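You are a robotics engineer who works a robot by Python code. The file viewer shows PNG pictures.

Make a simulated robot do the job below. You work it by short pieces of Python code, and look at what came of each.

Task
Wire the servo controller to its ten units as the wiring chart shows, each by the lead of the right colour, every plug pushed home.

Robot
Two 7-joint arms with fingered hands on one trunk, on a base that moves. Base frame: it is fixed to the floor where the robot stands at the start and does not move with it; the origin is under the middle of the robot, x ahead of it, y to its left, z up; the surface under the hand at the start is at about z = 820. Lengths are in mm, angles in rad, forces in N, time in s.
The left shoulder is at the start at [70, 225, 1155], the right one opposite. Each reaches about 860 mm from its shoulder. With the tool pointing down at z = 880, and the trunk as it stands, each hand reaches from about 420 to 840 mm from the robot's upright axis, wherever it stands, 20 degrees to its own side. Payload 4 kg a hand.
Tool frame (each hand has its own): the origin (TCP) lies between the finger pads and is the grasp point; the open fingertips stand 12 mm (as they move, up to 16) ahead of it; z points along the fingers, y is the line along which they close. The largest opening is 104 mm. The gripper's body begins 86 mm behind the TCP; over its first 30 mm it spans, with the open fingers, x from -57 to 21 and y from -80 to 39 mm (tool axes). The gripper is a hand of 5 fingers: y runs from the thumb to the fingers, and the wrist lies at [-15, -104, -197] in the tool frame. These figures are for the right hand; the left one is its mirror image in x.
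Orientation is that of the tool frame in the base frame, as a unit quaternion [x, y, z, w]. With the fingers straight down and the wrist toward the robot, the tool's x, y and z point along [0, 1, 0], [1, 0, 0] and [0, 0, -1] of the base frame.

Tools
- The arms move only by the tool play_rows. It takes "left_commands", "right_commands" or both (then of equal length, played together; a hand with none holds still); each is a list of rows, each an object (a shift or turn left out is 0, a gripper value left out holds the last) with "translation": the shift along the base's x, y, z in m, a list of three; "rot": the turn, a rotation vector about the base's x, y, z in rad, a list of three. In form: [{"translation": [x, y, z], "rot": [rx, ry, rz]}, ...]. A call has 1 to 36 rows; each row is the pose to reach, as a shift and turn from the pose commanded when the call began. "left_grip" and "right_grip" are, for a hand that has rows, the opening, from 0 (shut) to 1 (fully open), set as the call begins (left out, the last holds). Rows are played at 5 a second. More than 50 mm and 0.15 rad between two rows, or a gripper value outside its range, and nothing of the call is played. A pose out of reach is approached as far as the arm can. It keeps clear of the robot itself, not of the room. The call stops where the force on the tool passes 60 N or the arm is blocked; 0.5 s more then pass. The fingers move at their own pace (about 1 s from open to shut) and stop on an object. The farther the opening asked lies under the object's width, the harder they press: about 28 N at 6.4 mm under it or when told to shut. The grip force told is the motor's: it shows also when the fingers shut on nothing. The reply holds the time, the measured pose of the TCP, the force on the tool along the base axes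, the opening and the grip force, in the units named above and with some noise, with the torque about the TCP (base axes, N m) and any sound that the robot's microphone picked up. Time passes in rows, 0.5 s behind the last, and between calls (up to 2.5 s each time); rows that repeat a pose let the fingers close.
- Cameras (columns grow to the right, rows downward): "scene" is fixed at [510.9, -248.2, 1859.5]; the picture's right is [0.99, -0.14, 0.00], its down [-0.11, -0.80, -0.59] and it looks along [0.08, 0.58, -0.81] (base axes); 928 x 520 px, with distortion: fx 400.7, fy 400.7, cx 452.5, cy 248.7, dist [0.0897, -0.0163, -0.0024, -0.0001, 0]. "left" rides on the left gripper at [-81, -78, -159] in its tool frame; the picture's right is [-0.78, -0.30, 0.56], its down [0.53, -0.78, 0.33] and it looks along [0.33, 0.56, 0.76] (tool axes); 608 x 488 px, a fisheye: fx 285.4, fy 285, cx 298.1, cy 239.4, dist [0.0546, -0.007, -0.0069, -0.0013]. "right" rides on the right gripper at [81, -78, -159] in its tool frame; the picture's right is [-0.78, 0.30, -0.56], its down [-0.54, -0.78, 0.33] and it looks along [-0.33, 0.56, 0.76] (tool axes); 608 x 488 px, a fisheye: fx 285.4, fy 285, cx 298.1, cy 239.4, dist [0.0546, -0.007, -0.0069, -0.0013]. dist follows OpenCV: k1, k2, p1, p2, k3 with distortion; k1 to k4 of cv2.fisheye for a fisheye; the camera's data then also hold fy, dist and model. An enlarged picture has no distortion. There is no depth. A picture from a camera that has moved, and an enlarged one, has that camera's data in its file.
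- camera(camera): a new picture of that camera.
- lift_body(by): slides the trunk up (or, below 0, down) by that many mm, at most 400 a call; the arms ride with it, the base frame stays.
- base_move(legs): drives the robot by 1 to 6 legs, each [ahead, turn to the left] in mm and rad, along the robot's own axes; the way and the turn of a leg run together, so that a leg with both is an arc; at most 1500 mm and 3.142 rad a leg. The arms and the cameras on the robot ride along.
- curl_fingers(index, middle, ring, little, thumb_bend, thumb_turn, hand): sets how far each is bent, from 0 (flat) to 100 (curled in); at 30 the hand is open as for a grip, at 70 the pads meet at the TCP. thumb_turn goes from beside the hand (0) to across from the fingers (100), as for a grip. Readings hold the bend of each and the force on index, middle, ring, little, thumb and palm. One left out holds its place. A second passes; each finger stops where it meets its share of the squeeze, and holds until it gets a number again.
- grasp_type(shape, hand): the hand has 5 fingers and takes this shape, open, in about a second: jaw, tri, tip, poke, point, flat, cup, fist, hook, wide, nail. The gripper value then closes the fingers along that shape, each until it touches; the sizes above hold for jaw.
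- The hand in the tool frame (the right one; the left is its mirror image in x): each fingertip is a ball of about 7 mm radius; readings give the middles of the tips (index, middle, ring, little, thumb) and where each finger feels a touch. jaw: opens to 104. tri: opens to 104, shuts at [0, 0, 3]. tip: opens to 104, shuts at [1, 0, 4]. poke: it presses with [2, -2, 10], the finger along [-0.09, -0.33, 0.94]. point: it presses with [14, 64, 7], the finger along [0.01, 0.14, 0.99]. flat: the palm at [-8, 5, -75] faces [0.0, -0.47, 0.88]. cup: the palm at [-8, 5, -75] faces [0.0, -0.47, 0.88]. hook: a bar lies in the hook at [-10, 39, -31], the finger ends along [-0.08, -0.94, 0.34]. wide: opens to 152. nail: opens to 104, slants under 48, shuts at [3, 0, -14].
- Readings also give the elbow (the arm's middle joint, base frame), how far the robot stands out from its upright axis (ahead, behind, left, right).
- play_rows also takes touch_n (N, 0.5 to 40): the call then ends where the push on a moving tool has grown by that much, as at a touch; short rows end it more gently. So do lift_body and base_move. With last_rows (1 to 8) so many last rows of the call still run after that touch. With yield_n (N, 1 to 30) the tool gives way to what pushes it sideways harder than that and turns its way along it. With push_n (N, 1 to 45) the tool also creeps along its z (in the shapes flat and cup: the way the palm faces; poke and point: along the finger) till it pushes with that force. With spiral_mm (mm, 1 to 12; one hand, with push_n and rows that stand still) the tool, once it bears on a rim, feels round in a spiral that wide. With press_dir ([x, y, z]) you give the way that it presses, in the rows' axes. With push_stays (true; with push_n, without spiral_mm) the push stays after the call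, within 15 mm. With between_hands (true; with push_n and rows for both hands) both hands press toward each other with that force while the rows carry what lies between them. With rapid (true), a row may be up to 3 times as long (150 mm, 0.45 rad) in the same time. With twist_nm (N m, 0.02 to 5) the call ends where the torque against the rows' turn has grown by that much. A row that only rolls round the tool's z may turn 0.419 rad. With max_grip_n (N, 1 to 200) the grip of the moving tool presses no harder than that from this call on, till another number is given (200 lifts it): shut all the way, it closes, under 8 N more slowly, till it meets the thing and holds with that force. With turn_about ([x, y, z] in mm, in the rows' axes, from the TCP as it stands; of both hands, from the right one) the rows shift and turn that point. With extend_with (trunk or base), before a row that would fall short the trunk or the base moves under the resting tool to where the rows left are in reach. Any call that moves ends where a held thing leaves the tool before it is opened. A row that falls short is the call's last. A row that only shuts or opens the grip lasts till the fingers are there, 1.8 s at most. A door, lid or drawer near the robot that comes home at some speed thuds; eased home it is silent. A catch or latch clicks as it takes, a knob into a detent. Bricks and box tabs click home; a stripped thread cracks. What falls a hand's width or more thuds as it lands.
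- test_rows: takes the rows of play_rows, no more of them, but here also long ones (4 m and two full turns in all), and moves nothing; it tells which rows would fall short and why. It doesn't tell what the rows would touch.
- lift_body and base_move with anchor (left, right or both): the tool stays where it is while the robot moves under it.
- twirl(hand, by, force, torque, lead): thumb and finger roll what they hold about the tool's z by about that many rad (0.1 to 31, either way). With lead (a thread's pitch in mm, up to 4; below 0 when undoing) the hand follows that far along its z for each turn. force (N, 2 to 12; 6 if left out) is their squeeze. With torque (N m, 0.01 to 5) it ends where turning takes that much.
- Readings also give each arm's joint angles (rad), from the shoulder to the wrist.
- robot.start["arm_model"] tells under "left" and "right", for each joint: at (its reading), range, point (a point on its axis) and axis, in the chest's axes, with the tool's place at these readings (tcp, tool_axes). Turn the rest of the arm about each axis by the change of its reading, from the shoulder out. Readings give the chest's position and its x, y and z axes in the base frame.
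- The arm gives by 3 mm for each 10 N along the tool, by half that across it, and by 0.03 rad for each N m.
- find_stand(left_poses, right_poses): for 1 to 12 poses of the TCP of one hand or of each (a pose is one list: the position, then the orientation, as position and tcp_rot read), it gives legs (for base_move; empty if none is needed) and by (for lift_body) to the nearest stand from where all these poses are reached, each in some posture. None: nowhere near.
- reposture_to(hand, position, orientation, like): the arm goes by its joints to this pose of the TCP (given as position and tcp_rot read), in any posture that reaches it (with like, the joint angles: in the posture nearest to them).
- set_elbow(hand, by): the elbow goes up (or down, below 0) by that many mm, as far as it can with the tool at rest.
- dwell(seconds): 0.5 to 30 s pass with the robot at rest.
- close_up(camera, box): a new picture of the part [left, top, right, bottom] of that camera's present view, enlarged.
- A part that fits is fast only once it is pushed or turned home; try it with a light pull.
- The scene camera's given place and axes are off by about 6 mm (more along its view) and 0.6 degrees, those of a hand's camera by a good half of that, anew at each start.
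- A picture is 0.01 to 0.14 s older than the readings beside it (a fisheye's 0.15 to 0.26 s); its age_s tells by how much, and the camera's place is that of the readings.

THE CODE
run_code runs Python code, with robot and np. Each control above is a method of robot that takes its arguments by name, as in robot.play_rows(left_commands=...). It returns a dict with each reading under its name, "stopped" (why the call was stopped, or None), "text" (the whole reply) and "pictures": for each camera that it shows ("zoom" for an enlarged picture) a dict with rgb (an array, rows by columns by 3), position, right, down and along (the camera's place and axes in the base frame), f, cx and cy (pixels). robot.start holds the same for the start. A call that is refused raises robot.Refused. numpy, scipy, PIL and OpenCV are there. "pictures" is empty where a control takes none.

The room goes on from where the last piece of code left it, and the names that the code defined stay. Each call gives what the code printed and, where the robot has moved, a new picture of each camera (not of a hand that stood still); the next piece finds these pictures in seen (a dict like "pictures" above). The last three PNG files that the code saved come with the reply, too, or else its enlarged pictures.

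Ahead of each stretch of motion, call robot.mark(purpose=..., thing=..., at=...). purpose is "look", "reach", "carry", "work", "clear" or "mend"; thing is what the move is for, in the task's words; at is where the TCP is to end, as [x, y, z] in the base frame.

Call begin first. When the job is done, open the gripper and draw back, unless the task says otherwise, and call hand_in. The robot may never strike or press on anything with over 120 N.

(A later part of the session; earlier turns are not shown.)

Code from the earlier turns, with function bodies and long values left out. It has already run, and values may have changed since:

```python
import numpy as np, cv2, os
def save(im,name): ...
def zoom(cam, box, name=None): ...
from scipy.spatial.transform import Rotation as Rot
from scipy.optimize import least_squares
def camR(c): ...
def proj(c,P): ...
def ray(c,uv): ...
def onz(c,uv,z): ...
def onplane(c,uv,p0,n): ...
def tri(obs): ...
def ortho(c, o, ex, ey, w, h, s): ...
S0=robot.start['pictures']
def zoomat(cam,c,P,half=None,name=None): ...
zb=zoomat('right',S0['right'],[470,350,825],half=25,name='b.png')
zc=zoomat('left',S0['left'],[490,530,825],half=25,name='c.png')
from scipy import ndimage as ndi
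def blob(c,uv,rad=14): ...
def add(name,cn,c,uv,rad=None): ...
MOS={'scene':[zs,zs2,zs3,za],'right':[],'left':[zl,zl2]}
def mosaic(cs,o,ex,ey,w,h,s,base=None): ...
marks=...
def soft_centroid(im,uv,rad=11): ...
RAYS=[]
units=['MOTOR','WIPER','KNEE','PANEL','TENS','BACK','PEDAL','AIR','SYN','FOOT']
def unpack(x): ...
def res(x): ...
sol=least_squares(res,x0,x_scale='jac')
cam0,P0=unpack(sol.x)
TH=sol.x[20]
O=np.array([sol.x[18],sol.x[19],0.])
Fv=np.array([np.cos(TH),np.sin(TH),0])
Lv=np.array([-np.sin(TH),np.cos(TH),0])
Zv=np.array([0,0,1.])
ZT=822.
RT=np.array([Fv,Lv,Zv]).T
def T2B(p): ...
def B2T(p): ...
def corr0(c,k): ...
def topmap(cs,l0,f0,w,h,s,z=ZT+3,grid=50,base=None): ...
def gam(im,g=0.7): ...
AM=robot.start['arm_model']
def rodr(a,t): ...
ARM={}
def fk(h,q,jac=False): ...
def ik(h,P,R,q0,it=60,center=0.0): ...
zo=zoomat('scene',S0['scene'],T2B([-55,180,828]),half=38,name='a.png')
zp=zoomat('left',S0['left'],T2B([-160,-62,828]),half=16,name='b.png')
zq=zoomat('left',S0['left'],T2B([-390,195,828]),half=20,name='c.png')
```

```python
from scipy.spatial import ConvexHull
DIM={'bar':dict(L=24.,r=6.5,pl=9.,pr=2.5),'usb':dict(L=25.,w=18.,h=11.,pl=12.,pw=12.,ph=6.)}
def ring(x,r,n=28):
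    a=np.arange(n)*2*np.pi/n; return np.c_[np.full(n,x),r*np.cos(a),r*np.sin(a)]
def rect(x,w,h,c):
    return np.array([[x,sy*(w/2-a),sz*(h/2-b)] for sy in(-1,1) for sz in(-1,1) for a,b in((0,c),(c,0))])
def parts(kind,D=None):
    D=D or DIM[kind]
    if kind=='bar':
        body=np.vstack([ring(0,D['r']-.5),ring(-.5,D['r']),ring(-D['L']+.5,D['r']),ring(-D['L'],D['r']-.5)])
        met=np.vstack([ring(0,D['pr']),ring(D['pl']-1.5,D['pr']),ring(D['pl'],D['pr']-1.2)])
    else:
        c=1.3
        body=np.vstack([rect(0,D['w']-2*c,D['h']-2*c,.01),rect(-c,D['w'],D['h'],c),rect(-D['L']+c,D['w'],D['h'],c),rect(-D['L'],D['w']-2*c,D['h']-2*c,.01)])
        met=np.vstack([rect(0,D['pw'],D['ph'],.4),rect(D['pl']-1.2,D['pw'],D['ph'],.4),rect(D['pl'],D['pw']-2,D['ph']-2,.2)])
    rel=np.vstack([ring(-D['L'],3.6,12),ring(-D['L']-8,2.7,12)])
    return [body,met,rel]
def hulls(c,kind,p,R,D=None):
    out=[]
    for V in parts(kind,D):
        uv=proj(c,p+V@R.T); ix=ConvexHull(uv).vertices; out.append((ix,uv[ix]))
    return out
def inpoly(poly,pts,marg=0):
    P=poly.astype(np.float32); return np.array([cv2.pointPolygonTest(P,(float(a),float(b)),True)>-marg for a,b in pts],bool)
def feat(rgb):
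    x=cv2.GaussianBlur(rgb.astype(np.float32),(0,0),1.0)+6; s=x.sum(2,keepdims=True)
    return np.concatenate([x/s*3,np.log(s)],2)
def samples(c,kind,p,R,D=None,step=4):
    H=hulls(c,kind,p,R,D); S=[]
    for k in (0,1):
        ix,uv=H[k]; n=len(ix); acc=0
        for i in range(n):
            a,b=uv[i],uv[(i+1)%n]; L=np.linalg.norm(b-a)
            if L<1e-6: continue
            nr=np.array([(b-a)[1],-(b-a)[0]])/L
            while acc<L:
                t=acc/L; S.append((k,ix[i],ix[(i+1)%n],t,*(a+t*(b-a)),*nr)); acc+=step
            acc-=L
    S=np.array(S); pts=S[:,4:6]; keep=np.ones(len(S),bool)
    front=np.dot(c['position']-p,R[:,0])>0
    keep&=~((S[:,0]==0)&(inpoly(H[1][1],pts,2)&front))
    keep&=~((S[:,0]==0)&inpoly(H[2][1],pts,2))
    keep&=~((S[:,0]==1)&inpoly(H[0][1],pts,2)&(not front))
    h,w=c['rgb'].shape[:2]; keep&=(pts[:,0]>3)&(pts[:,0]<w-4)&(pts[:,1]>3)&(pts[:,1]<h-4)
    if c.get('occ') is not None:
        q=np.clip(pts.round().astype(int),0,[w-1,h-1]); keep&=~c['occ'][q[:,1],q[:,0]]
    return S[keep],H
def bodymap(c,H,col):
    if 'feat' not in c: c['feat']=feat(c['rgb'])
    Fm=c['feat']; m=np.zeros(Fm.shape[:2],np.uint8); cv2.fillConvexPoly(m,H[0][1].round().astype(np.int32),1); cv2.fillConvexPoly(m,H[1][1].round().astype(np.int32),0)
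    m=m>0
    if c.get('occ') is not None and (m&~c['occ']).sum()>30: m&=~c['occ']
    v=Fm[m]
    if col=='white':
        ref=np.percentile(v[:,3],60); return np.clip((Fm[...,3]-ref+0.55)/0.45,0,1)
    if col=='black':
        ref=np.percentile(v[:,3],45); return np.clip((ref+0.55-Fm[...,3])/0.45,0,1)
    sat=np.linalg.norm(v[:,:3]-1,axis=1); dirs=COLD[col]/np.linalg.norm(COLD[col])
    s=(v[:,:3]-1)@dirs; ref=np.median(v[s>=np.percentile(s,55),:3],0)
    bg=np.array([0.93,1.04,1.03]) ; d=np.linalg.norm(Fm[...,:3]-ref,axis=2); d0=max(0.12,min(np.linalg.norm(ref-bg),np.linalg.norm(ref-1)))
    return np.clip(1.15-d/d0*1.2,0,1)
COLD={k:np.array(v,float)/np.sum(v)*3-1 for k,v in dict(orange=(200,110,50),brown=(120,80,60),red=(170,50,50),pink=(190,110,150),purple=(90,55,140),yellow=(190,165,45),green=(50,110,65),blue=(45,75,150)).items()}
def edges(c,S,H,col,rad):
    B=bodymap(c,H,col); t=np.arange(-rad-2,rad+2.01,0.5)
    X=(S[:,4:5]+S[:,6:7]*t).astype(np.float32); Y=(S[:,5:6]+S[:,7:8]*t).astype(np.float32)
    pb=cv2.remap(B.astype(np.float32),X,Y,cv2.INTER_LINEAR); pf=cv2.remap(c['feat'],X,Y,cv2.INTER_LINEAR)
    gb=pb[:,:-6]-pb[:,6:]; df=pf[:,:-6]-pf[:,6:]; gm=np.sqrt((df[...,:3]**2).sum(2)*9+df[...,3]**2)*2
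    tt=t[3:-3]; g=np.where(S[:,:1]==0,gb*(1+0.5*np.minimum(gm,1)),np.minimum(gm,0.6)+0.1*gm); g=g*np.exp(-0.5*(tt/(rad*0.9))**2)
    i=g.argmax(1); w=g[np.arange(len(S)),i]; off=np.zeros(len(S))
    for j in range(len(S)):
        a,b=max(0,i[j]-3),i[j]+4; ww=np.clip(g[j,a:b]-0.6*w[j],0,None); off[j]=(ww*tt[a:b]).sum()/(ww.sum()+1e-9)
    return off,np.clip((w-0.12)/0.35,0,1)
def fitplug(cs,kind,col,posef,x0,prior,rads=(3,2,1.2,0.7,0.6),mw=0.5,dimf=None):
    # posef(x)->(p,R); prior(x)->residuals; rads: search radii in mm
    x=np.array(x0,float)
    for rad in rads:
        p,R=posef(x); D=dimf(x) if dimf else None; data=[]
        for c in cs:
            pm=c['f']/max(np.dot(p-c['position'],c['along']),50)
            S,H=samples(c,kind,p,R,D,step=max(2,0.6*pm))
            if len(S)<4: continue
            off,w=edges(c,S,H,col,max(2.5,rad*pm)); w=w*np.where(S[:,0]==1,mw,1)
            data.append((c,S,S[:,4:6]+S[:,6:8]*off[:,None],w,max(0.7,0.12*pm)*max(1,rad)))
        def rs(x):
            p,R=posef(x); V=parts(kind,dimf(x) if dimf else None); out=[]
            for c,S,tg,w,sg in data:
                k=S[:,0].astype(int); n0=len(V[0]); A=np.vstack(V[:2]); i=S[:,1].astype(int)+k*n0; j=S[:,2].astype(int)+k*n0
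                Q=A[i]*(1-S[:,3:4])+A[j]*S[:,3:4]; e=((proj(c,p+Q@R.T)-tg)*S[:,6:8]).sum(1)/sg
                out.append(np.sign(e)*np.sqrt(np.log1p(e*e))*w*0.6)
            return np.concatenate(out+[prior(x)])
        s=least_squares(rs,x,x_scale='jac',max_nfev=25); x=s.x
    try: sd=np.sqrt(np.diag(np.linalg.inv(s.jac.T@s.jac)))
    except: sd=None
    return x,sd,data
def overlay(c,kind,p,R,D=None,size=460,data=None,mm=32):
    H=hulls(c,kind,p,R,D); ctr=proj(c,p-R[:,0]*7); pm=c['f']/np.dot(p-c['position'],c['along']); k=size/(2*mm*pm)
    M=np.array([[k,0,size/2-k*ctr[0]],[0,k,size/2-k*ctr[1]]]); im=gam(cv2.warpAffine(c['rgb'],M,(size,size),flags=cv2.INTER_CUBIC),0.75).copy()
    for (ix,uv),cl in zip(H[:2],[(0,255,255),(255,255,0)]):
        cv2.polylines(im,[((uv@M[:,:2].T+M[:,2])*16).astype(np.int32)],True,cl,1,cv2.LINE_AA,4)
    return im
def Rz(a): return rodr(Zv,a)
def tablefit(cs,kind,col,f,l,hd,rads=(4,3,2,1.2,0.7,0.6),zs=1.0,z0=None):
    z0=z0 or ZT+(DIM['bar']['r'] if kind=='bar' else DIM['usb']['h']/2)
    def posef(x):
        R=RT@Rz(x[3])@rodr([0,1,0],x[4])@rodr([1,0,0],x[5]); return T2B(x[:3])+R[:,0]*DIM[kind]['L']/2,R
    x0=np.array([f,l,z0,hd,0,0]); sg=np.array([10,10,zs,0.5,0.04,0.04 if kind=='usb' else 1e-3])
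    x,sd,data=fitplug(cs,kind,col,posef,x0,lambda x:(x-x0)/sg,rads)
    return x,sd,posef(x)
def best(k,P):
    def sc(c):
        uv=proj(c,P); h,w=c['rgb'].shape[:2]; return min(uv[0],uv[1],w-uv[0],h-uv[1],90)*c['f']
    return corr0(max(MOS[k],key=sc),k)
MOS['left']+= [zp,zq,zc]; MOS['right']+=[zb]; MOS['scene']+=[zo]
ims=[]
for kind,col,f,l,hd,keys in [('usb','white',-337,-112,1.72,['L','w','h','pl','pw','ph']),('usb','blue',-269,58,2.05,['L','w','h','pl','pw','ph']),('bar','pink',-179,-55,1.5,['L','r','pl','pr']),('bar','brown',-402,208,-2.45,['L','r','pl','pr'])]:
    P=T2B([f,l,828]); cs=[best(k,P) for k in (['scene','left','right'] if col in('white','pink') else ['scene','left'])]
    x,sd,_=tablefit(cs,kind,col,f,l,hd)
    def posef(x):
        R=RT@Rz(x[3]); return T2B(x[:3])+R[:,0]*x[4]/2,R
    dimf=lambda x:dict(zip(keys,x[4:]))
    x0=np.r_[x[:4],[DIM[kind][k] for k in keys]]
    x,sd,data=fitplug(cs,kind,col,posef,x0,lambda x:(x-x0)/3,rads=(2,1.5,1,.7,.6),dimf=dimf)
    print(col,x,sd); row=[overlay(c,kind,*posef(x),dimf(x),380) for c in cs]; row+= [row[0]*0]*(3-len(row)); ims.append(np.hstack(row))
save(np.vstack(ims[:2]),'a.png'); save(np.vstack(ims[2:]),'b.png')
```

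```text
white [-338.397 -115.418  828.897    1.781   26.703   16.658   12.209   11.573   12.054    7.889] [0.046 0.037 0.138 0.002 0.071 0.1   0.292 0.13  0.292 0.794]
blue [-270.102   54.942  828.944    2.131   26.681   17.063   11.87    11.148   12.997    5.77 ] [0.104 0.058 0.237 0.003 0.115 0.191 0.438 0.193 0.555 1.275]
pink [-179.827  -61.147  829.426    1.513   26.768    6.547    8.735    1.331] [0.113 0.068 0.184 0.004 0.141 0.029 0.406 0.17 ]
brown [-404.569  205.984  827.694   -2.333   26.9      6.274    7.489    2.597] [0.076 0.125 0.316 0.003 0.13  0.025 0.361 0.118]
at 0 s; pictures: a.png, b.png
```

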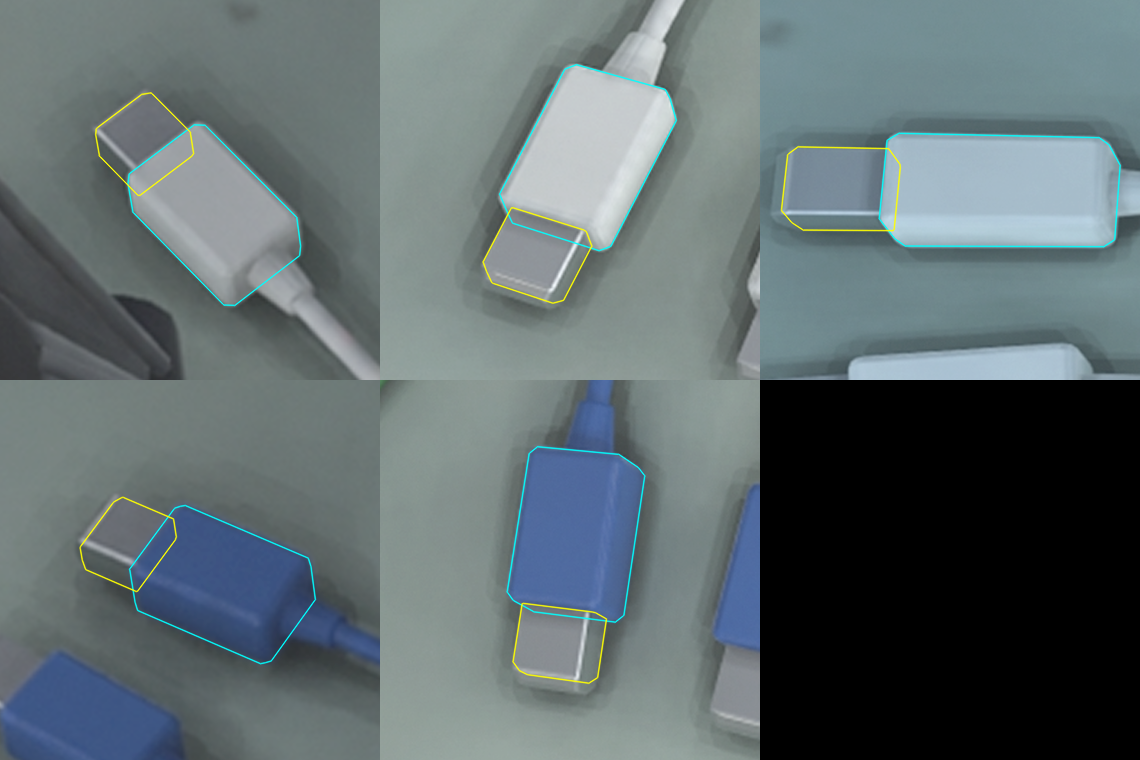

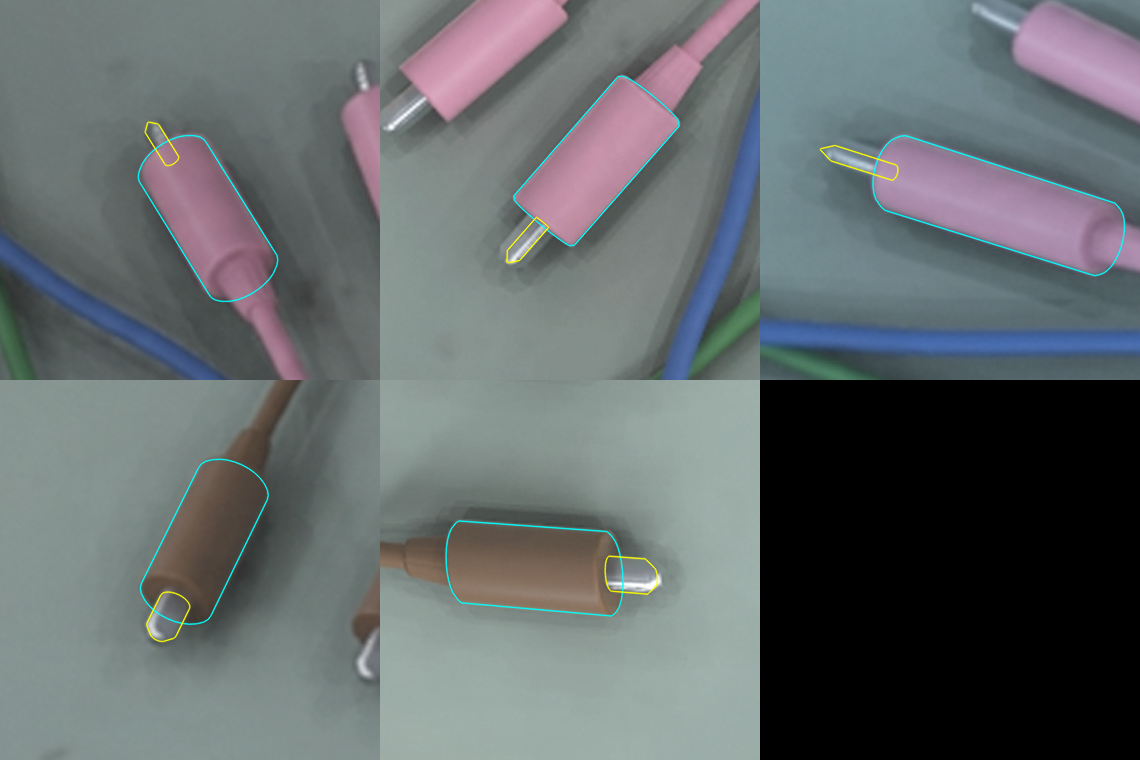

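```python
DIM={'bar':dict(L=26.8,r=6.4,pl=9.,pr=2.6),'usb':dict(L=26.7,w=16.9,h=12.,pl=12.3,pw=12.3,ph=7.2)}
SOCK={}
for i in range(5):
    SOCK[str(i+1)]=np.array([0,100-50*i,930.3]); SOCK[str(i+6)]=np.array([0,100-50*i,865.3])
    SOCK[units[4-i]]=np.array([0,192+82*i,859.6]); SOCK[units[5+i]]=np.array([0,-192-82*i,859.6])
def graspR(h,hd,beta):
    d=np.array([np.cos(hd),np.sin(hd),0]); z=-np.cos(beta)*Zv+np.sin(beta)*d; x=np.cos(beta)*d+np.sin(beta)*Zv
    if h=='left': x=-x
    return np.array([x,np.cross(z,x),z]).T   # in table axes
def chest_of(st):  # st=(f,l,heading,z) in table axes
    return np.array([st[0],st[1],st[3]]),Rz(st[2])
def simpath(h,st,q,poses,n=8,center=0.15):
    cp,cR=chest_of(st); out=[]
    for P,R in poses:
        P=cR.T@(np.array(P,float)-cp); R=cR.T@R; p0,R0,_=fk(h,q); rv=Rot.from_matrix(R@R0.T).as_rotvec(); worst=0
        for t in np.linspace(0,1,n+1)[1:]:
            q,e,ps=ik(h,p0+(P-p0)*t,Rot.from_rotvec(rv*t).as_matrix()@R0,q,center=center); worst=max(worst,e)
        out.append((q.copy(),worst,cR@ps[3]+cp))
    return out
B=np.radians(25); D2=np.radians
def sockpose(h,s,beta=None): return (SOCK[s]+[-15,0,0],graspR(h,0,B if beta is None else beta))
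def plugpose(h,f,l,hd,beta=None): return ([f,l,830],graspR(h,D2(hd),B if beta is None else beta))
seq=[('red',plugpose('right',-92,-62,60)),('9',sockpose('right','9')),('pink',plugpose('right',-145,-65,75)),('7',sockpose('right','7')),('pink',plugpose('right',-180,-60,86)),('AIR',sockpose('right','AIR')),('red',plugpose('right',-60,-80,60)),('FOOT',sockpose('right','FOOT')),('green',plugpose('right',-155,160,76)),('2',sockpose('right','2')),('blue',plugpose('right',-270,55,122)),('5',sockpose('right','5')),('white',plugpose('right',-338,-115,102)),('4',sockpose('right','4'))]
for st in [(-680,30,0.26,1155),(-680,30,0.45,1155),(-680,60,0.3,1220)]:
    print(st)
    for (n,_),(q,e,el) in zip(seq,simpath('right',st,np.array(robot.start['right_joint angles']),[s[1] for s in seq])): print('  ',n,q.round(2),round(e,1),el.round())
```

```text
(-680, 30, 0.26, 1155)
   red [ 1.37  0.99 -1.85  2.05 -2.7   1.22 -0.79] 0.1 [-301. -377. 1110.]
   9 [ 1.62  0.42 -2.03  1.43 -2.    1.69 -0.11] 0.1 [-226. -206. 1162.]
   pink [ 1.25  1.15 -1.77  2.21 -2.79  1.06 -1.  ] 0.1 [-341. -417. 1103.]
   7 [ 1.59  0.13 -2.02  1.14 -1.92  1.71 -0.13] 0.1 [-230. -109. 1152.]
   pink [ 1.19  1.23 -1.74  2.28 -2.8   0.92 -1.16] 0.2 [-362. -434. 1105.]
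   AIR [ 1.23  1.21 -1.5   1.64 -2.46  1.52 -0.61] 0.1 [-354. -429. 1111.]
   red [ 1.24  1.02 -1.66  1.95 -2.68  1.16 -0.95] 0.1 [-313. -386. 1092.]
   FOOT [ 1.14  1.4  -1.44  1.37 -2.39  1.16 -0.9 ] 0.1 [-404. -463. 1126.]
   green [ 1.4   0.41 -1.86  1.89 -2.63  1.34 -0.74] 0.1 [-231. -201. 1095.]
   2 [ 1.75  0.14 -2.05  1.2  -1.79  1.74 -0.16] 0.1 [-232. -114. 1203.]
   blue [ 1.17  1.01 -1.71  2.28 -2.6   0.75 -1.67] 0.2 [-316. -384. 1076.]
   5 [ 1.71  0.61 -1.94  1.58 -2.03  1.79 -0.21] 0.1 [-240. -266. 1188.]
   white [ 1.44  1.72 -2.33  2.49 -2.84  0.62 -1.36] 159.1 [-505. -497. 1146.]
   4 [ 1.71  0.47 -1.95  1.48 -1.97  1.8  -0.17] 23.9 [-230. -219. 1190.]
(-680, 30, 0.45, 1155)
   red [ 1.28  1.28 -1.8   2.19 -2.77  1.23 -0.74] 0.1 [-288. -376. 1118.]
   9 [ 1.61  0.74 -2.    1.63 -2.06  1.76 -0.03] 0.1 [-198. -219. 1157.]
   pink [ 0.73  1.44 -1.31  2.32 -2.84  1.05 -0.97] 12.4 [-337. -415. 1112.]
   7 [ 1.61  0.44 -2.01  1.39 -1.93  1.76 -0.  ] 0.1 [-189. -121. 1159.]
   pink [ 0.46  1.51 -1.09  2.38 -2.84  0.89 -1.08] 32.2 [-354. -427. 1126.]
   AIR [ 0.53  1.51 -0.87  1.76 -2.44  1.47 -0.56] 2.8 [-350. -425. 1131.]
   red [ 0.71  1.29 -1.13  2.09 -2.74  1.19 -0.98] 0.1 [-314. -390. 1079.]
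   FOOT [ 0.46  1.72 -1.03  1.45 -2.26  0.96 -0.74] 0.1 [-380. -441. 1187.]
   green [ 1.14  0.68 -1.59  2.05 -2.77  1.5  -0.84] 0.2 [-215. -210. 1043.]
   2 [ 1.8   0.44 -2.09  1.45 -1.79  1.78 -0.03] 0.1 [-194. -124. 1214.]
   blue [ 1.    1.28 -1.62  2.41 -2.74  0.74 -1.56] 0.2 [-297. -380. 1092.]
   5 [ 1.63  0.94 -1.81  1.77 -2.13  1.91 -0.19] 0.2 [-219. -281. 1163.]
   white [ 1.71  2.37 -2.54  2.49 -2.65  0.54 -2.15] 240.8 [-616. -455. 1108.]
   4 [ 1.68  0.79 -1.88  1.69 -2.04  1.9  -0.11] 151.8 [-202. -234. 1175.]
(-680, 60, 0.3, 1220)
   red [ 0.99  1.09 -1.6   1.98 -2.84  1.12 -0.83] 23.9 [-327. -362. 1126.]
   9 [ 1.46  0.55 -1.98  1.44 -2.16  1.64 -0.08] 0.1 [-225. -198. 1180.]
   pink [ 0.28  1.15 -0.86  2.11 -2.84  0.97 -1.28] 53.6 [-408. -400. 1079.]
   7 [ 1.45  0.26 -1.99  1.19 -2.06  1.67 -0.08] 19.6 [-221. -103. 1173.]
   pink [-0.06  1.09 -0.5   2.16 -2.84  0.85 -1.62] 63.5 [-454. -408. 1058.]
   AIR [ 0.72  1.22 -1.06  1.54 -2.61  1.4  -0.65] 35.1 [-368. -398. 1129.]
   red [ 0.94  1.1  -1.5   1.88 -2.84  1.03 -0.93] 0.1 [-332. -366. 1122.]
   FOOT [ 0.88  1.38 -1.35  1.2  -2.4   0.95 -0.85] 0.1 [-389. -421. 1172.]
   green [ 1.27  0.51 -1.93  1.87 -2.81  1.27 -0.67] 8.7 [-235. -190. 1126.]
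   2 [ 1.62  0.28 -2.05  1.29 -1.92  1.7  -0.08] 0.1 [-217. -110. 1228.]
   blue [ 0.53  1.08 -1.21  2.19 -2.64  0.67 -1.95] 39.6 [-374. -377. 1075.]
   5 [ 1.52  0.75 -1.86  1.62 -2.21  1.75 -0.2 ] 44.8 [-241. -260. 1202.]
   white [ 1.03  1.66 -2.13  2.48 -2.84  0.57 -0.98] 285.4 [-465. -455. 1218.]
   4 [ 1.52  0.61 -1.86  1.54 -2.16  1.78 -0.15] 9.6 [-227. -217. 1200.]
at 0 s; pictures: none, as the robot has not moved
```

```python
def sub1(w,u,v):
    up=u-w*(w@u); vp=v-w*(w@v); return np.arctan2(w@np.cross(up,vp),up@vp)
def dec3(R,a1,a2,a3):
    # R=exp(a1 t1)exp(a2 t2)exp(a3 t3)
    u=a3; v=R@a3; c=a1@a2
    al=(c*(a2@u)-a1@v)/(c*c-1); be=(c*(a1@v)-a2@u)/(c*c-1); cr=np.cross(a1,a2)
    g2=(1-al*al-be*be-2*al*be*c)/(cr@cr); out=[]
    if g2<-1e-3: return out
    for s in (1,-1):
        z=al*a1+be*a2+s*np.sqrt(max(g2,0))*cr; t2=sub1(a2,u,z); t1=sub1(a1,z,v)
        R3=(rodr(a1,t1)@rodr(a2,t2)).T@R; out.append(np.array([t1,t2,sub1(a3,a2,R3@a2)]))
    return out
wrap=lambda a:(a+np.pi)%(2*np.pi)-np.pi
for h,m in ARM.items():
    m['S']=m['pt'][1]; m['W']=m['pt'][5]; m['Wt']=m['R'].T@(m['W']-m['tcp'])
    qs=np.linspace(0.3,2.7,200); m['q4s']=qs; m['d4']=np.array([np.linalg.norm(rodr(m['ax'][3],q-m['at'][3])@(m['W']-m['pt'][3])+m['pt'][3]-m['S']) for q in qs])
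def aik(h,P,R,psis=np.radians(np.arange(-120,121,10))):
    # chest axes; psi: 0 = elbow straight out to the side, + = up
    m=ARM[h]; W=P+R@m['Wt']; v=W-m['S']; d=np.linalg.norm(v); out=[]
    if d>m['d4'][0] or d<m['d4'][-1]: return out
    q4=np.interp(-d,-m['d4'],m['q4s']); R4=rodr(m['ax'][3],q4-m['at'][3]); W0=R4@(m['W']-m['pt'][3])+m['pt'][3]-m['S']; E0=m['pt'][3]-m['S']
    n0=W0/np.linalg.norm(W0); e0=E0-n0*(n0@E0); e0/=np.linalg.norm(e0); A0=np.array([n0,e0,np.cross(n0,e0)]).T
    n=v/d; up=Zv-n*n[2]; up/=np.linalg.norm(up); side=np.cross(up,n)*(1 if h=='left' else -1); lo,hi=m['rng'].T
    for ps in psis:
        e=np.cos(ps)*side+np.sin(ps)*up; Rs=np.array([n,e,np.cross(n,e)]).T@A0.T
        for a in dec3(Rs,*m['ax'][:3]):
            qa=wrap(a+m['at'][:3]); 
            if (qa<lo[:3]).any() or (qa>hi[:3]).any(): continue
            for b in dec3((Rs@R4).T@R@m['R'].T,*m['ax'][4:]):
                q=np.r_[qa,q4,wrap(b+m['at'][4:])]; mg=np.minimum(q-lo,hi-q).min()
                if mg>0: out.append((ps,q,mg,Rs@E0+m['S']))
    return out
def scan(h,st,pose,branch):
    cp,cR=chest_of(st); o=[s for s in aik(h,cR.T@(np.array(pose[0],float)-cp),cR.T@pose[1]) if np.sign(s[1][5])==branch and s[3][2]+cp[2]>930 and s[0]<1.3]
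    if not o: return '   none        '
    b=max(o,key=lambda s:s[2]); return '%4d..%3d m%.2f'%(round(np.degrees(min(s[0] for s in o))),round(np.degrees(max(s[0] for s in o))),b[2])
sts=[(-700,40,0.2,1155),(-700,40,0.2,1090),(-740,40,0.3,1090),(-740,0,0.3,1155),(-700,0,0.0,1090),(-700,0,0.6,1090)]
print(sts)
for n,p in seq: print('%6s'%n,' | '.join(scan('right',st,p,1) for st in sts))
seqL=[('orange',plugpose('left',-75,168,-70)),('6',sockpose('left','6')),('BACK',sockpose('left','BACK')),('brown',plugpose('left',-380,185,-140)),('10',sockpose('left','10')),('TENS',sockpose('left','TENS')),('yellow',plugpose('left',-137,-450,-45)),('1',sockpose('left','1')),('PEDAL',sockpose('left','PEDAL')),('purple',plugpose('left',-325,-570,-128)),('8',sockpose('left','8')),('WIPER',sockpose('left','WIPER')),('black',plugpose('left',-405,-365,-148)),('MOTOR',sockpose('left','MOTOR')),('blue',plugpose('left',-270,55,122)),('white',plugpose('left',-338,-115,102)),('KNEE',sockpose('left','KNEE'))]
sts=[(-700,0,0.2,1120),(-700,0,-0.2,1120),(-700,0,-0.6,1120),(-700,0,-1.0,1120),(-700,0,-1.3,1120)]
for br in (-1,1):
  print(br,sts)
  for n,p in seqL: print('%6s'%n,' | '.join(scan('left',st,p,br) for st in sts))
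```

```text
[(-700, 40, 0.2, 1155), (-700, 40, 0.2, 1090), (-740, 40, 0.3, 1090), (-740, 0, 0.3, 1155), (-700, 0, 0.0, 1090), (-700, 0, 0.6, 1090)]
   red  -30.. 40 m0.23 |  -20.. 40 m0.40 |  -20.. 50 m0.39 |  -30.. 40 m0.29 |  -20.. 50 m0.49 |  -20.. 70 m0.23
     9 -110.. 50 m0.41 |  -10.. 50 m0.38 |  -10.. 50 m0.41 | -120.. 50 m0.42 |  -80.. 60 m0.32 |   10.. 50 m0.22
  pink  -30.. 30 m0.15 |  -20.. 50 m0.33 |  -20.. 60 m0.37 |  -30.. 50 m0.18 |  -20.. 50 m0.41 |  -20.. 40 m0.08
     7 -100.. 50 m0.40 |  -10.. 60 m0.33 | -110.. 50 m0.35 | -110.. 50 m0.37 |    none         |   10.. 50 m0.27
  pink  -30.. 20 m0.22 |  -20.. 40 m0.25 |  -20.. 40 m0.32 |  -30.. 30 m0.21 |  -20.. 40 m0.40 |  -20.. 30 m0.01
   AIR  -20.. 60 m0.51 |  -30.. 60 m0.50 |  -30.. 70 m0.55 |  -20.. 70 m0.53 |  -30.. 40 m0.55 |  -30.. 70 m0.68
   red  -30.. 40 m0.27 |  -20.. 50 m0.44 |  -20.. 50 m0.43 |  -30.. 40 m0.32 |  -30.. 50 m0.52 |  -20.. 70 m0.33
  FOOT -120.. 70 m0.59 |  -30.. 70 m0.59 |  -30.. 70 m0.62 | -120.. 70 m0.61 |  -30.. 60 m0.60 |  -30.. 70 m0.64
 green  -20.. 50 m0.35 |  -20.. 60 m0.48 |  -20.. 50 m0.48 |  -20.. 50 m0.38 |  -30.. 70 m0.41 |  -20.. 40 m0.38
     2  -90.. 60 m0.33 |    0.. 60 m0.34 | -110.. 60 m0.32 | -100.. 50 m0.34 |    none         |   20.. 50 m0.20
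  blue  -30.. 20 m0.32 |  -20.. 40 m0.24 |  -20.. 40 m0.29 |  -30.. 30 m0.42 |  -20.. 40 m0.45 |    none        
     5 -110.. 50 m0.40 |    0.. 50 m0.35 | -120.. 50 m0.37 | -120.. 50 m0.40 |  -90.. 60 m0.37 |   10.. 50 m0.29
 white    none         |    none         |    none         |  -30.. 70 m0.03 |    none         |    none        
     4 -110.. 50 m0.38 |    0.. 50 m0.31 | -120.. 50 m0.34 | -110.. 50 m0.38 |  -80.. 60 m0.31 |   10.. 50 m0.19
-1 [(-700, 0, 0.2, 1120), (-700, 0, -0.2, 1120), (-700, 0, -0.6, 1120), (-700, 0, -1.0, 1120), (-700, 0, -1.3, 1120)]
orange  -30.. 50 m0.93 |  -30.. 60 m0.59 |  -20.. 70 m0.36 |  -20.. 70 m0.24 |  -30.. 70 m0.19
     6  -60.. 50 m0.13 |  -10.. 50 m0.16 |    0.. 10 m0.03 |    0.. 70 m0.05 |  -10.. 70 m0.15
  BACK    none         |    none         | -120.. 50 m0.08 |    none         |   20.. 70 m0.06
 brown  -20.. 40 m0.36 |  -20.. 70 m0.12 |  -20.. 70 m0.08 |  -20..-20 m0.07 |    none        
    10    none         |  -60.. 50 m0.11 |    none         |   30.. 60 m0.04 |   30.. 70 m0.08
  TENS  -90.. 60 m0.39 |  -30.. 50 m0.22 |  -10.. 20 m0.13 |  -20.. 30 m0.21 |  -30.. 40 m0.14
yellow    none         |    none         |    none         |  -60.. 50 m0.24 |  -10.. 20 m0.13
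     1  -60.. 50 m0.15 | -110.. 50 m0.16 |   10.. 10 m0.06 |   10.. 20 m0.08 |    0.. 40 m0.19
 PEDAL    none         |    none         |    none         | -120..-110 m0.15 |    none        
purple    none         |    none         |  -50.. 30 m0.09 |  -40.. 50 m0.75 |  -30.. 40 m0.82
     8    none         | -100.. 60 m0.16 |    none         |   40.. 70 m0.05 |   50.. 70 m0.08
 WIPER -120.. 50 m0.70 |  -40.. 70 m0.59 |  -40.. 70 m0.62 |  -40.. 70 m0.36 |  -40.. 70 m0.21
 black    none         |  -40.. 40 m0.25 |  -30.. 60 m0.64 |  -20.. 40 m0.31 |  -20.. 50 m0.09
 MOTOR -120.. 50 m0.81 |  -50.. 70 m0.76 |  -40.. 70 m0.68 |  -40.. 70 m0.36 | -120.. 70 m0.31
  blue  -10.. 50 m0.24 |  -20.. 50 m0.49 |  -20.. 50 m0.51 |  -20.. 60 m0.45 |  -10.. 70 m0.36
 white    none         |  -20.. 50 m0.35 |  -30.. 50 m0.56 |  -30.. 50 m0.51 |  -20.. 60 m0.32
  KNEE -120.. 50 m0.59 |  -40.. 60 m0.44 |  -30.. 60 m0.45 |  -30.. 60 m0.28 |  -30.. 70 m0.13
1 [(-700, 0, 0.2, 1120), (-700, 0, -0.2, 1120), (-700, 0, -0.6, 1120), (-700, 0, -1.0, 1120), (-700, 0, -1.3, 1120)]
orange  -30.. 50 m0.55 |  -30.. 50 m0.37 |  -20.. 40 m0.35 |  -20.. 70 m0.26 |  -30.. 70 m0.19
     6  -20.. 50 m0.13 |  -10.. 50 m0.41 |    0.. 60 m0.26 |    0.. 70 m0.50 |  -10.. 70 m0.36
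  BACK    none         |    none         | -120.. 50 m0.28 |   10.. 50 m0.26 |   10.. 70 m0.39
 brown   10.. 50 m0.13 |  -20.. 70 m0.12 |  -20.. 70 m0.08 |  -20..-20 m0.07 |    none        
    10    none         |  -30.. 50 m0.11 |   10.. 50 m0.28 |   10.. 60 m0.22 |   10.. 70 m0.49
  TENS  -90.. 60 m0.39 |  -30.. 50 m0.38 |  -10.. 70 m0.32 |  -20.. 70 m0.49 |  -30.. 70 m0.25
yellow    none         |    none         |    none         |  -20.. 50 m0.42 |  -10.. 40 m0.33
     1  -30.. 50 m0.15 | -110.. 50 m0.35 |   10.. 50 m0.24 |   10.. 70 m0.46 |    0.. 70 m0.26
 PEDAL    none         |    none         |    none         | -120.. 50 m0.22 |   10.. 70 m0.18
purple    none         |    none         |  -50.. 30 m0.09 |  -40.. 50 m0.57 |  -30.. 40 m0.44
     8    none         | -100.. 60 m0.36 |   10.. 40 m0.31 |   10.. 70 m0.48 |   10.. 70 m0.50
 WIPER -120.. 50 m0.60 |  -30.. 70 m0.52 |  -30.. 70 m0.65 |  -30.. 70 m0.34 |  -40.. 70 m0.12
 black    none         |  -40.. 40 m0.25 |  -30.. 50 m0.44 |  -20.. 40 m0.26 |  -20.. 20 m0.09
 MOTOR -120.. 50 m0.62 |  -30.. 70 m0.53 |  -30.. 70 m0.66 |  -40.. 70 m0.36 | -120.. 70 m0.18
  blue  -10.. 60 m0.24 |  -20.. 50 m0.49 |  -20.. 60 m0.51 |  -20.. 70 m0.45 |  -10.. 70 m0.37
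 white    none         |  -20.. 60 m0.35 |  -30.. 50 m0.56 |  -30.. 60 m0.51 |  -20.. 70 m0.32
  KNEE -120.. 50 m0.61 |  -30.. 60 m0.47 |  -30.. 70 m0.65 |  -30.. 70 m0.34 |  -30.. 70 m0.14
at 0 s; pictures: none, as the robot has not moved
```

```python
LAST=robot.start; LOG=[]
def upd(r):
    global LAST
    if 'right_position' in r: LAST=r; LOG.append({k:v for k,v in r.items() if k!='pictures'})
    return r
def pose(h,r=None):
    r=r or LAST; return np.array(r[h+'_position'],float),Rot.from_quat(r[h+'_tcp_rot']).as_matrix()
def stand(r=None):
    r=r or LAST; p=B2T(r['chest position']); ax=np.array(r['chest axes'])[0]; return np.array([p[0],p[1],np.arctan2(ax[1],ax[0])-TH,p[2]])
def mark(purpose,thing,atT): robot.mark(purpose=purpose,thing=thing,at=[round(float(v),1) for v in T2B(atT)])
mark('reach',"red lead's plug",[-92,-62,900])
r=upd(robot.base_move(legs=[[0,1.376],[326,0],[0,-0.688]]))
print(r['text']); print(stand())
```

```text
clock: 7.6
left_position: [23.1, 933.5, 1192.1]
left_tcp_rot: [0.429, 0.903, -0.001, 0.001]
left_wrist_force: [-0.6, 0.2, 0.5]
left_ft_torque: [-0.01, -0.04, -0.01]
left_opening: 103.5
left_grip_force: 0.0
left_shape: jaw
left_bend: [30.0, 30.0, 30.0, 30.0, 30.0, 97.0]
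left_finger forces: [0.1, 0.1, 0.0, 0.0, 0.0, 0.0]
left_fingertips: [[-6.1, 58.3, 2.7], [11.1, 59.3, 4.0], [28.0, 59.9, 0.2], [42.9, 56.5, -18.5], [0.0, -59.3, 2.6]]
left_joint angles: [-0.108, 1.461, 1.075, 1.869, 1.588, -1.899, 0.213]
left_elbow: [-230.2, 801.4, 1137.1]
right_position: [361.9, 648.7, 1240.4]
right_tcp_rot: [0.428, 0.904, 0.0, 0.0]
right_wrist_force: [0.4, 0.3, -0.1]
right_ft_torque: [0.02, 0.02, -0.02]
right_opening: 103.7
right_grip_force: 0.1
right_shape: jaw
right_bend: [30.0, 30.0, 30.0, 30.0, 30.0, 97.0]
right_finger forces: [0.0, 0.0, 0.0, 0.1, 0.0, 0.0]
right_fingertips: [[6.5, 58.0, 3.0], [-10.6, 59.3, 4.4], [-28.3, 59.5, 0.1], [-43.6, 57.1, -18.7], [0.0, -58.1, 2.4]]
right_joint angles: [2.142, 0.126, -1.276, 1.616, -1.635, 1.859, -1.672]
right_elbow: [487.2, 351.0, 1336.3]
trunk travel left (down, up): [-650.0, 290.0]
robot x, y, heading: [66.0, 322.4, 0.685]
stands out: [513.0, 270.0, 615.0, 309.0]
chest position: [62.5, 323.7, 1155.3]
chest axes: [[0.7739, 0.6333, 0.0], [-0.6333, 0.7739, -0.0008], [-0.0005, 0.0006, 1.0]]
[-738.948   13.618    0.298 1155.3  ]
at 8 s; pictures: scene, right, left
```

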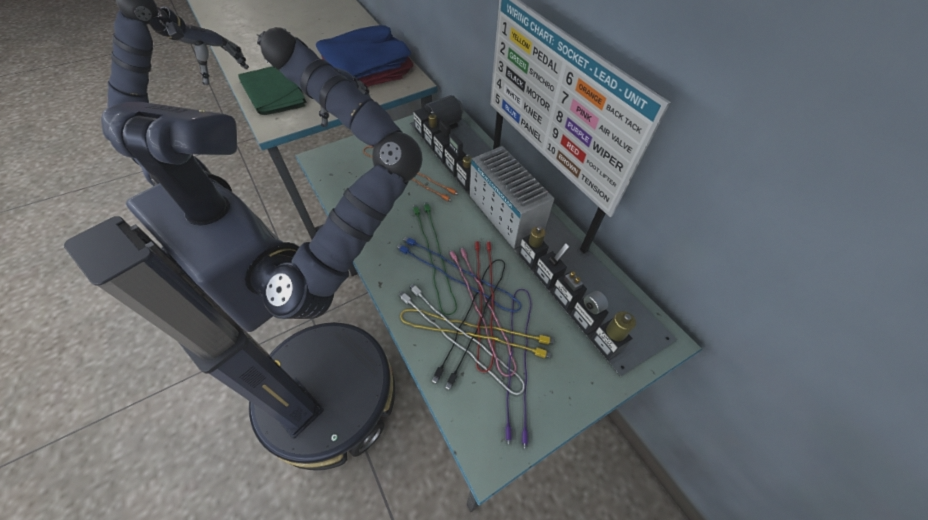

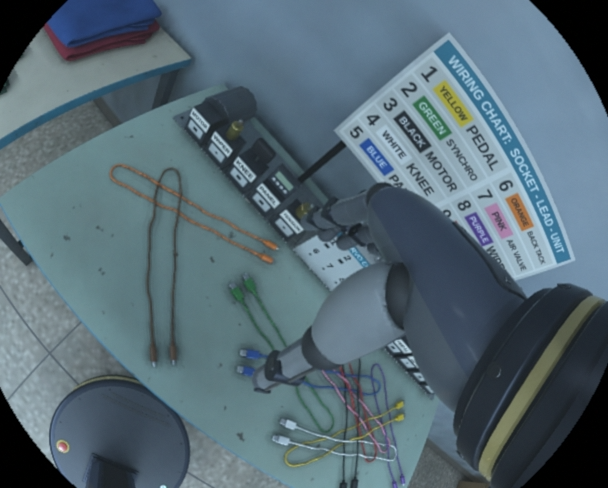

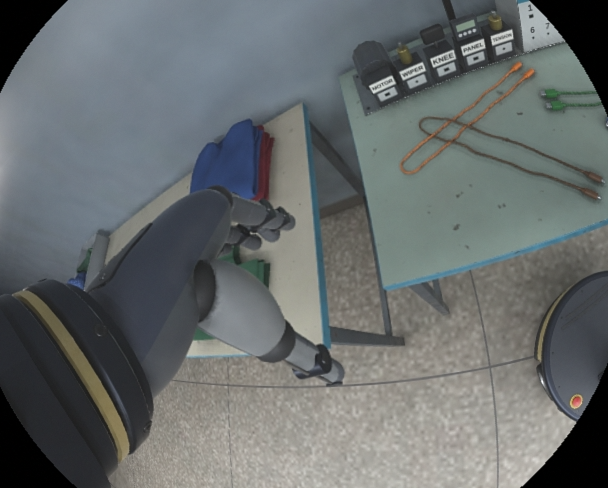

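```python
# calibration store: rays in camera axes, with the nominal camera pose of each shot
CAL={'scene':np.zeros(6),'right':np.zeros(6),'left':np.zeros(6)}
for k in CAL:
    Rc=camR(S0[k]); CAL[k]=np.r_[Rc@cam0[k][0],Rc@cam0[k][1]]
SHOT={}; OBS=[]; SHD={}
def shotkey(k,c): return (k,)+tuple(np.round(c['position'],1))+tuple(np.round(c['along'],4))
def corr(c,k,shot=True):
    d=dict(c); Rc=camR(c); x=CAL[k].copy()
    if shot: x=x+SHD.get(shotkey(k,c),0)
    d['position']=c['position']+Rc.T@x[:3]; R2=Rot.from_rotvec(x[3:]).as_matrix().T@Rc
    d['right'],d['down'],d['along']=R2; d['raw']=c; d['cam']=k
    return d
def addobs(k,c,name,dworld,sig):
    key=shotkey(k,c); SHOT.setdefault(key,(k,c['position'].copy(),camR(c))); OBS.append((key,name,camR(c)@dworld,sig))
for n,k,o,d in RAYS: addobs(k,S0[k],n[1:] if n[0]=='s' else n,d,0.9 if n[0]=='m' else 0.25)
MK={m:B2T(P0[m]) for m in marks}
def view(k):
    r=robot.camera(camera=k); return r['pictures'][k]
def zoomP(k,c,PT,half=None,name=None):
    return zoomat(k,corr(c,k),T2B(PT),half,name)
def findsock(z,k,name,maxoff=5):
    c=corr(z,k); P=T2B(SOCK[name]); uv=proj(c,P); h,w=c['rgb'].shape[:2]; pm=c['f']/np.dot(P-c['position'],c['along'])
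    if min(uv[0],uv[1],w-uv[0],h-uv[1])<9*pm*0.6: return None
    s=8; im=ortho(c,P+Lv*15+Zv*11,-Lv,-Zv,30*s+1,22*s+1,s).astype(float).mean(2); im=ndi.gaussian_filter(im,1.5)
    hi=np.percentile(im,70); lo=np.percentile(im[5*s:-5*s,9*s:-9*s],4)
    if lo>0.65*hi: return None
    L,n=ndi.label(im<(lo+hi)/2); usb=name in USB; bst=None
    for i in range(1,n+1):
        yy,xx=np.nonzero(L==i)
        if xx.min()==0 or yy.min()==0 or xx.max()==im.shape[1]-1 or yy.max()==im.shape[0]-1: continue
        ww,hh=(np.ptp(xx)+1)/s,(np.ptp(yy)+1)/s; cy,cx=yy.mean()/s-11,xx.mean()/s-15
        ok=(abs(ww-13.8)<2.2 and abs(hh-8.6)<2.2) if usb else (abs(ww-6.3)<1.5 and abs(hh-6.3)<1.6)
        if ok and np.hypot(cx,cy)<maxoff and (bst is None or np.hypot(cx,cy)<np.hypot(*bst[:2])): bst=(cx,cy,ww,hh)
    if bst is None: return None
    return proj(c,P-Lv*bst[0]-Zv*bst[1]),bst
USB={'1','2','3','4','5','MOTOR','KNEE','PANEL','PEDAL','SYN'}
def obsock(z,k,names=None,verbose=True):
    for n in names or SOCK:
        P=T2B(SOCK[n])
        if np.dot(P-z['position'],z['along'])<30: continue
        f=findsock(z,k,n)
        if f is None: continue
        if any(o[0]==shotkey(k,z) and o[1]==n for o in OBS): continue
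        dist=np.linalg.norm(P-z['position']); addobs(k,z,n,ray(z,f[0]),0.06+0.4*dist/z['f'])
        if verbose: print(k,n,np.round(f[1],2))
GEO=np.array([0,0,0,822,865.3,930.3,50,859.6,0,192,82.])  # df,dl,dth,zt,zlo,zhi,sp,zu,du,u0,us
def geo_pts(g):
    P={}
    for i in range(5):
        P[str(i+1)]=[0,(2-i)*g[6],g[5]]; P[str(i+6)]=[0,(2-i)*g[6],g[4]]
        P[units[4-i]]=[g[8],g[9]+i*g[10],g[7]]; P[units[5+i]]=[g[8],-g[9]-i*g[10],g[7]]
    R=Rz(g[2]); return {k:R@np.array(v)+[g[0],g[1],0] for k,v in P.items()}
EXTRA=[]
def calibrate(verbose=True):
    global GEO
    keys=[k for k in SHOT if SHOT[k][0]!='scene']; mk=list(MK); cams=['scene','right','left']; n0=18+11+2*len(mk)
    x0=np.r_[np.concatenate([CAL[k] for k in cams]),GEO,np.concatenate([MK[m][:2] for m in mk]),np.concatenate([SHD.get(k,np.zeros(6)) for k in keys])]
    grp={k:[o for o in OBS if o[0]==k] for k in SHOT}
    def rs(x,det=False):
        g=x[18:29]; P=geo_pts(g)
        for i,m in enumerate(mk): P[m]=np.array([x[29+2*i],x[30+2*i],g[3]])
        out=[]; dd=[]
        for key,(k,pos,Rc) in SHOT.items():
            if not grp[key]: continue
            y=x[6*cams.index(k):][:6].copy()
            if k!='scene': y+=x[n0+6*keys.index(key):][:6]
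            o=pos+Rc.T@y[:3]; D=np.array([q[2] for q in grp[key]])@Rot.from_rotvec(y[3:]).as_matrix().T@Rc
            e=np.cross(T2B(np.array([P[q[1]] for q in grp[key]]))-o,D); dd+=[(key,q[1],np.linalg.norm(v)) for q,v in zip(grp[key],e)]
            e=(e/np.array([q[3] for q in grp[key]])[:,None]).ravel(); out.append(np.sign(e)*np.sqrt(4*np.log1p(e*e/4)))
        if det: return dd
        for i,k in enumerate(cams):
            s=1 if k=='scene' else 0.55; out+= [x[6*i:6*i+3]/(4*s),x[6*i+3:6*i+6]/(0.007*s)]
        out.append((x[n0:].reshape(-1,6)/np.array([.35,.35,.35,.0009,.0009,.0009])).ravel()); out.append([(g[6]-50)/0.03,g[8]/0.3])
        for fn in EXTRA: out.append(fn({k:x[6*i:6*i+6] for i,k in enumerate(cams)},g,P))
        return np.concatenate(out)
    s=least_squares(rs,x0,x_scale='jac',max_nfev=15); x=s.x
    for i,k in enumerate(cams): CAL[k]=x[6*i:6*i+6].copy()
    GEO=x[18:29].copy(); SOCK.update(geo_pts(GEO))
    for i,m in enumerate(mk): MK[m]=np.array([x[29+2*i],x[30+2*i],GEO[3]])
    for i,k in enumerate(keys): SHD[k]=x[n0+6*i:][:6].copy()
    sd=np.sqrt(np.diag(np.linalg.inv(s.jac.T@s.jac)))
    if verbose:
        print('cost',round(s.cost,1),'n',len(OBS)); 
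        for i,k in enumerate(cams): print(k,CAL[k]*[1,1,1,1e3,1e3,1e3],sd[6*i:6*i+6]*[1,1,1,1e3,1e3,1e3])
        print('geo',GEO); print(' sd',sd[18:29]); print('shot max',np.abs(x[n0:].reshape(-1,6)).max(0)*[1,1,1,1e3,1e3,1e3])
        print([(k[0],n,round(e,2)) for k,n,e in rs(x,True) if e>(0.6 if n[0]!='m' else 2)])
cr=view('right'); cl=view('left'); print(cr['position'],seen['right']['position'],view('right')['position'])
Z1=[zoomP('right',cr,[0,l,865],32) for l in (480,320,180)]; Z2=[zoomP('left',cl,[0,l,865],35) for l in (480,330,180)]
for z in Z1: obsock(z,'right')
for z in Z2: obsock(z,'left')
save(np.vstack([np.hstack([z['rgb'] for z in Z1]),np.hstack([z['rgb'] for z in Z2])]),'a.png')
calibrate()
```

```text
[ 249.2  661.7 1398.6] [ 249.2  661.7 1398.6] [ 249.2  661.7 1398.6]
right WIPER [ 1.11 -1.36  6.75  6.62]
right MOTOR [ 1.33 -1.3  13.25  9.12]
right PANEL [ 0.79 -1.63 13.12  9.12]
right KNEE [ 0.94 -1.49 13.12  9.12]
right 6 [ 0.57 -2.14  6.75  6.62]
right TENS [ 0.64 -1.81  6.62  6.5 ]
left WIPER [1.12 2.49 6.88 6.62]
left MOTOR [ 0.95  2.86 13.25  9.25]
left PANEL [ 1.37  1.62 13.25  9.38]
left KNEE [ 1.23  2.03 13.12  9.25]
left 1 [ 0.87 -0.06 13.38  9.5 ]
left 6 [1.27 0.13 6.75 6.5 ]
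left TENS [1.21 0.8  6.75 6.5 ]
left 2 [ 0.88 -0.24 13.38  9.38]
left 7 [ 1.24 -0.14  6.62  6.62]
left 3 [ 0.89 -0.46 13.38  9.5 ]
left 8 [ 1.34 -0.29  6.75  6.62]
left 9 [ 1.33 -0.52  6.75  6.62]
cost 26.3 n 95
scene [-1.464 -2.454 -4.657 -2.762 -3.007 -0.381] [1.892 1.926 1.702 1.111 1.548 1.713]
right [-0.084 -2.309  3.951  0.101  0.116  8.349] [1.357 1.401 1.337 1.838 1.325 1.502]
left [  0.852   1.579  -2.278  -0.677 -13.454  -0.774] [1.369 1.278 1.381 1.623 1.47  1.441]
geo [  1.509   0.294   0.001 822.061 866.163 931.16   49.994 860.235  -0.116 192.046  81.967]
 sd [1.294 1.863 0.002 1.732 1.689 1.65  0.029 1.709 0.144 0.185 0.096]
shot max [0.113 0.188 0.092 0.941 1.006 0.53 ]
[('left', 'm3', np.float64(2.18))]
at 8 s; pictures: a.png
```

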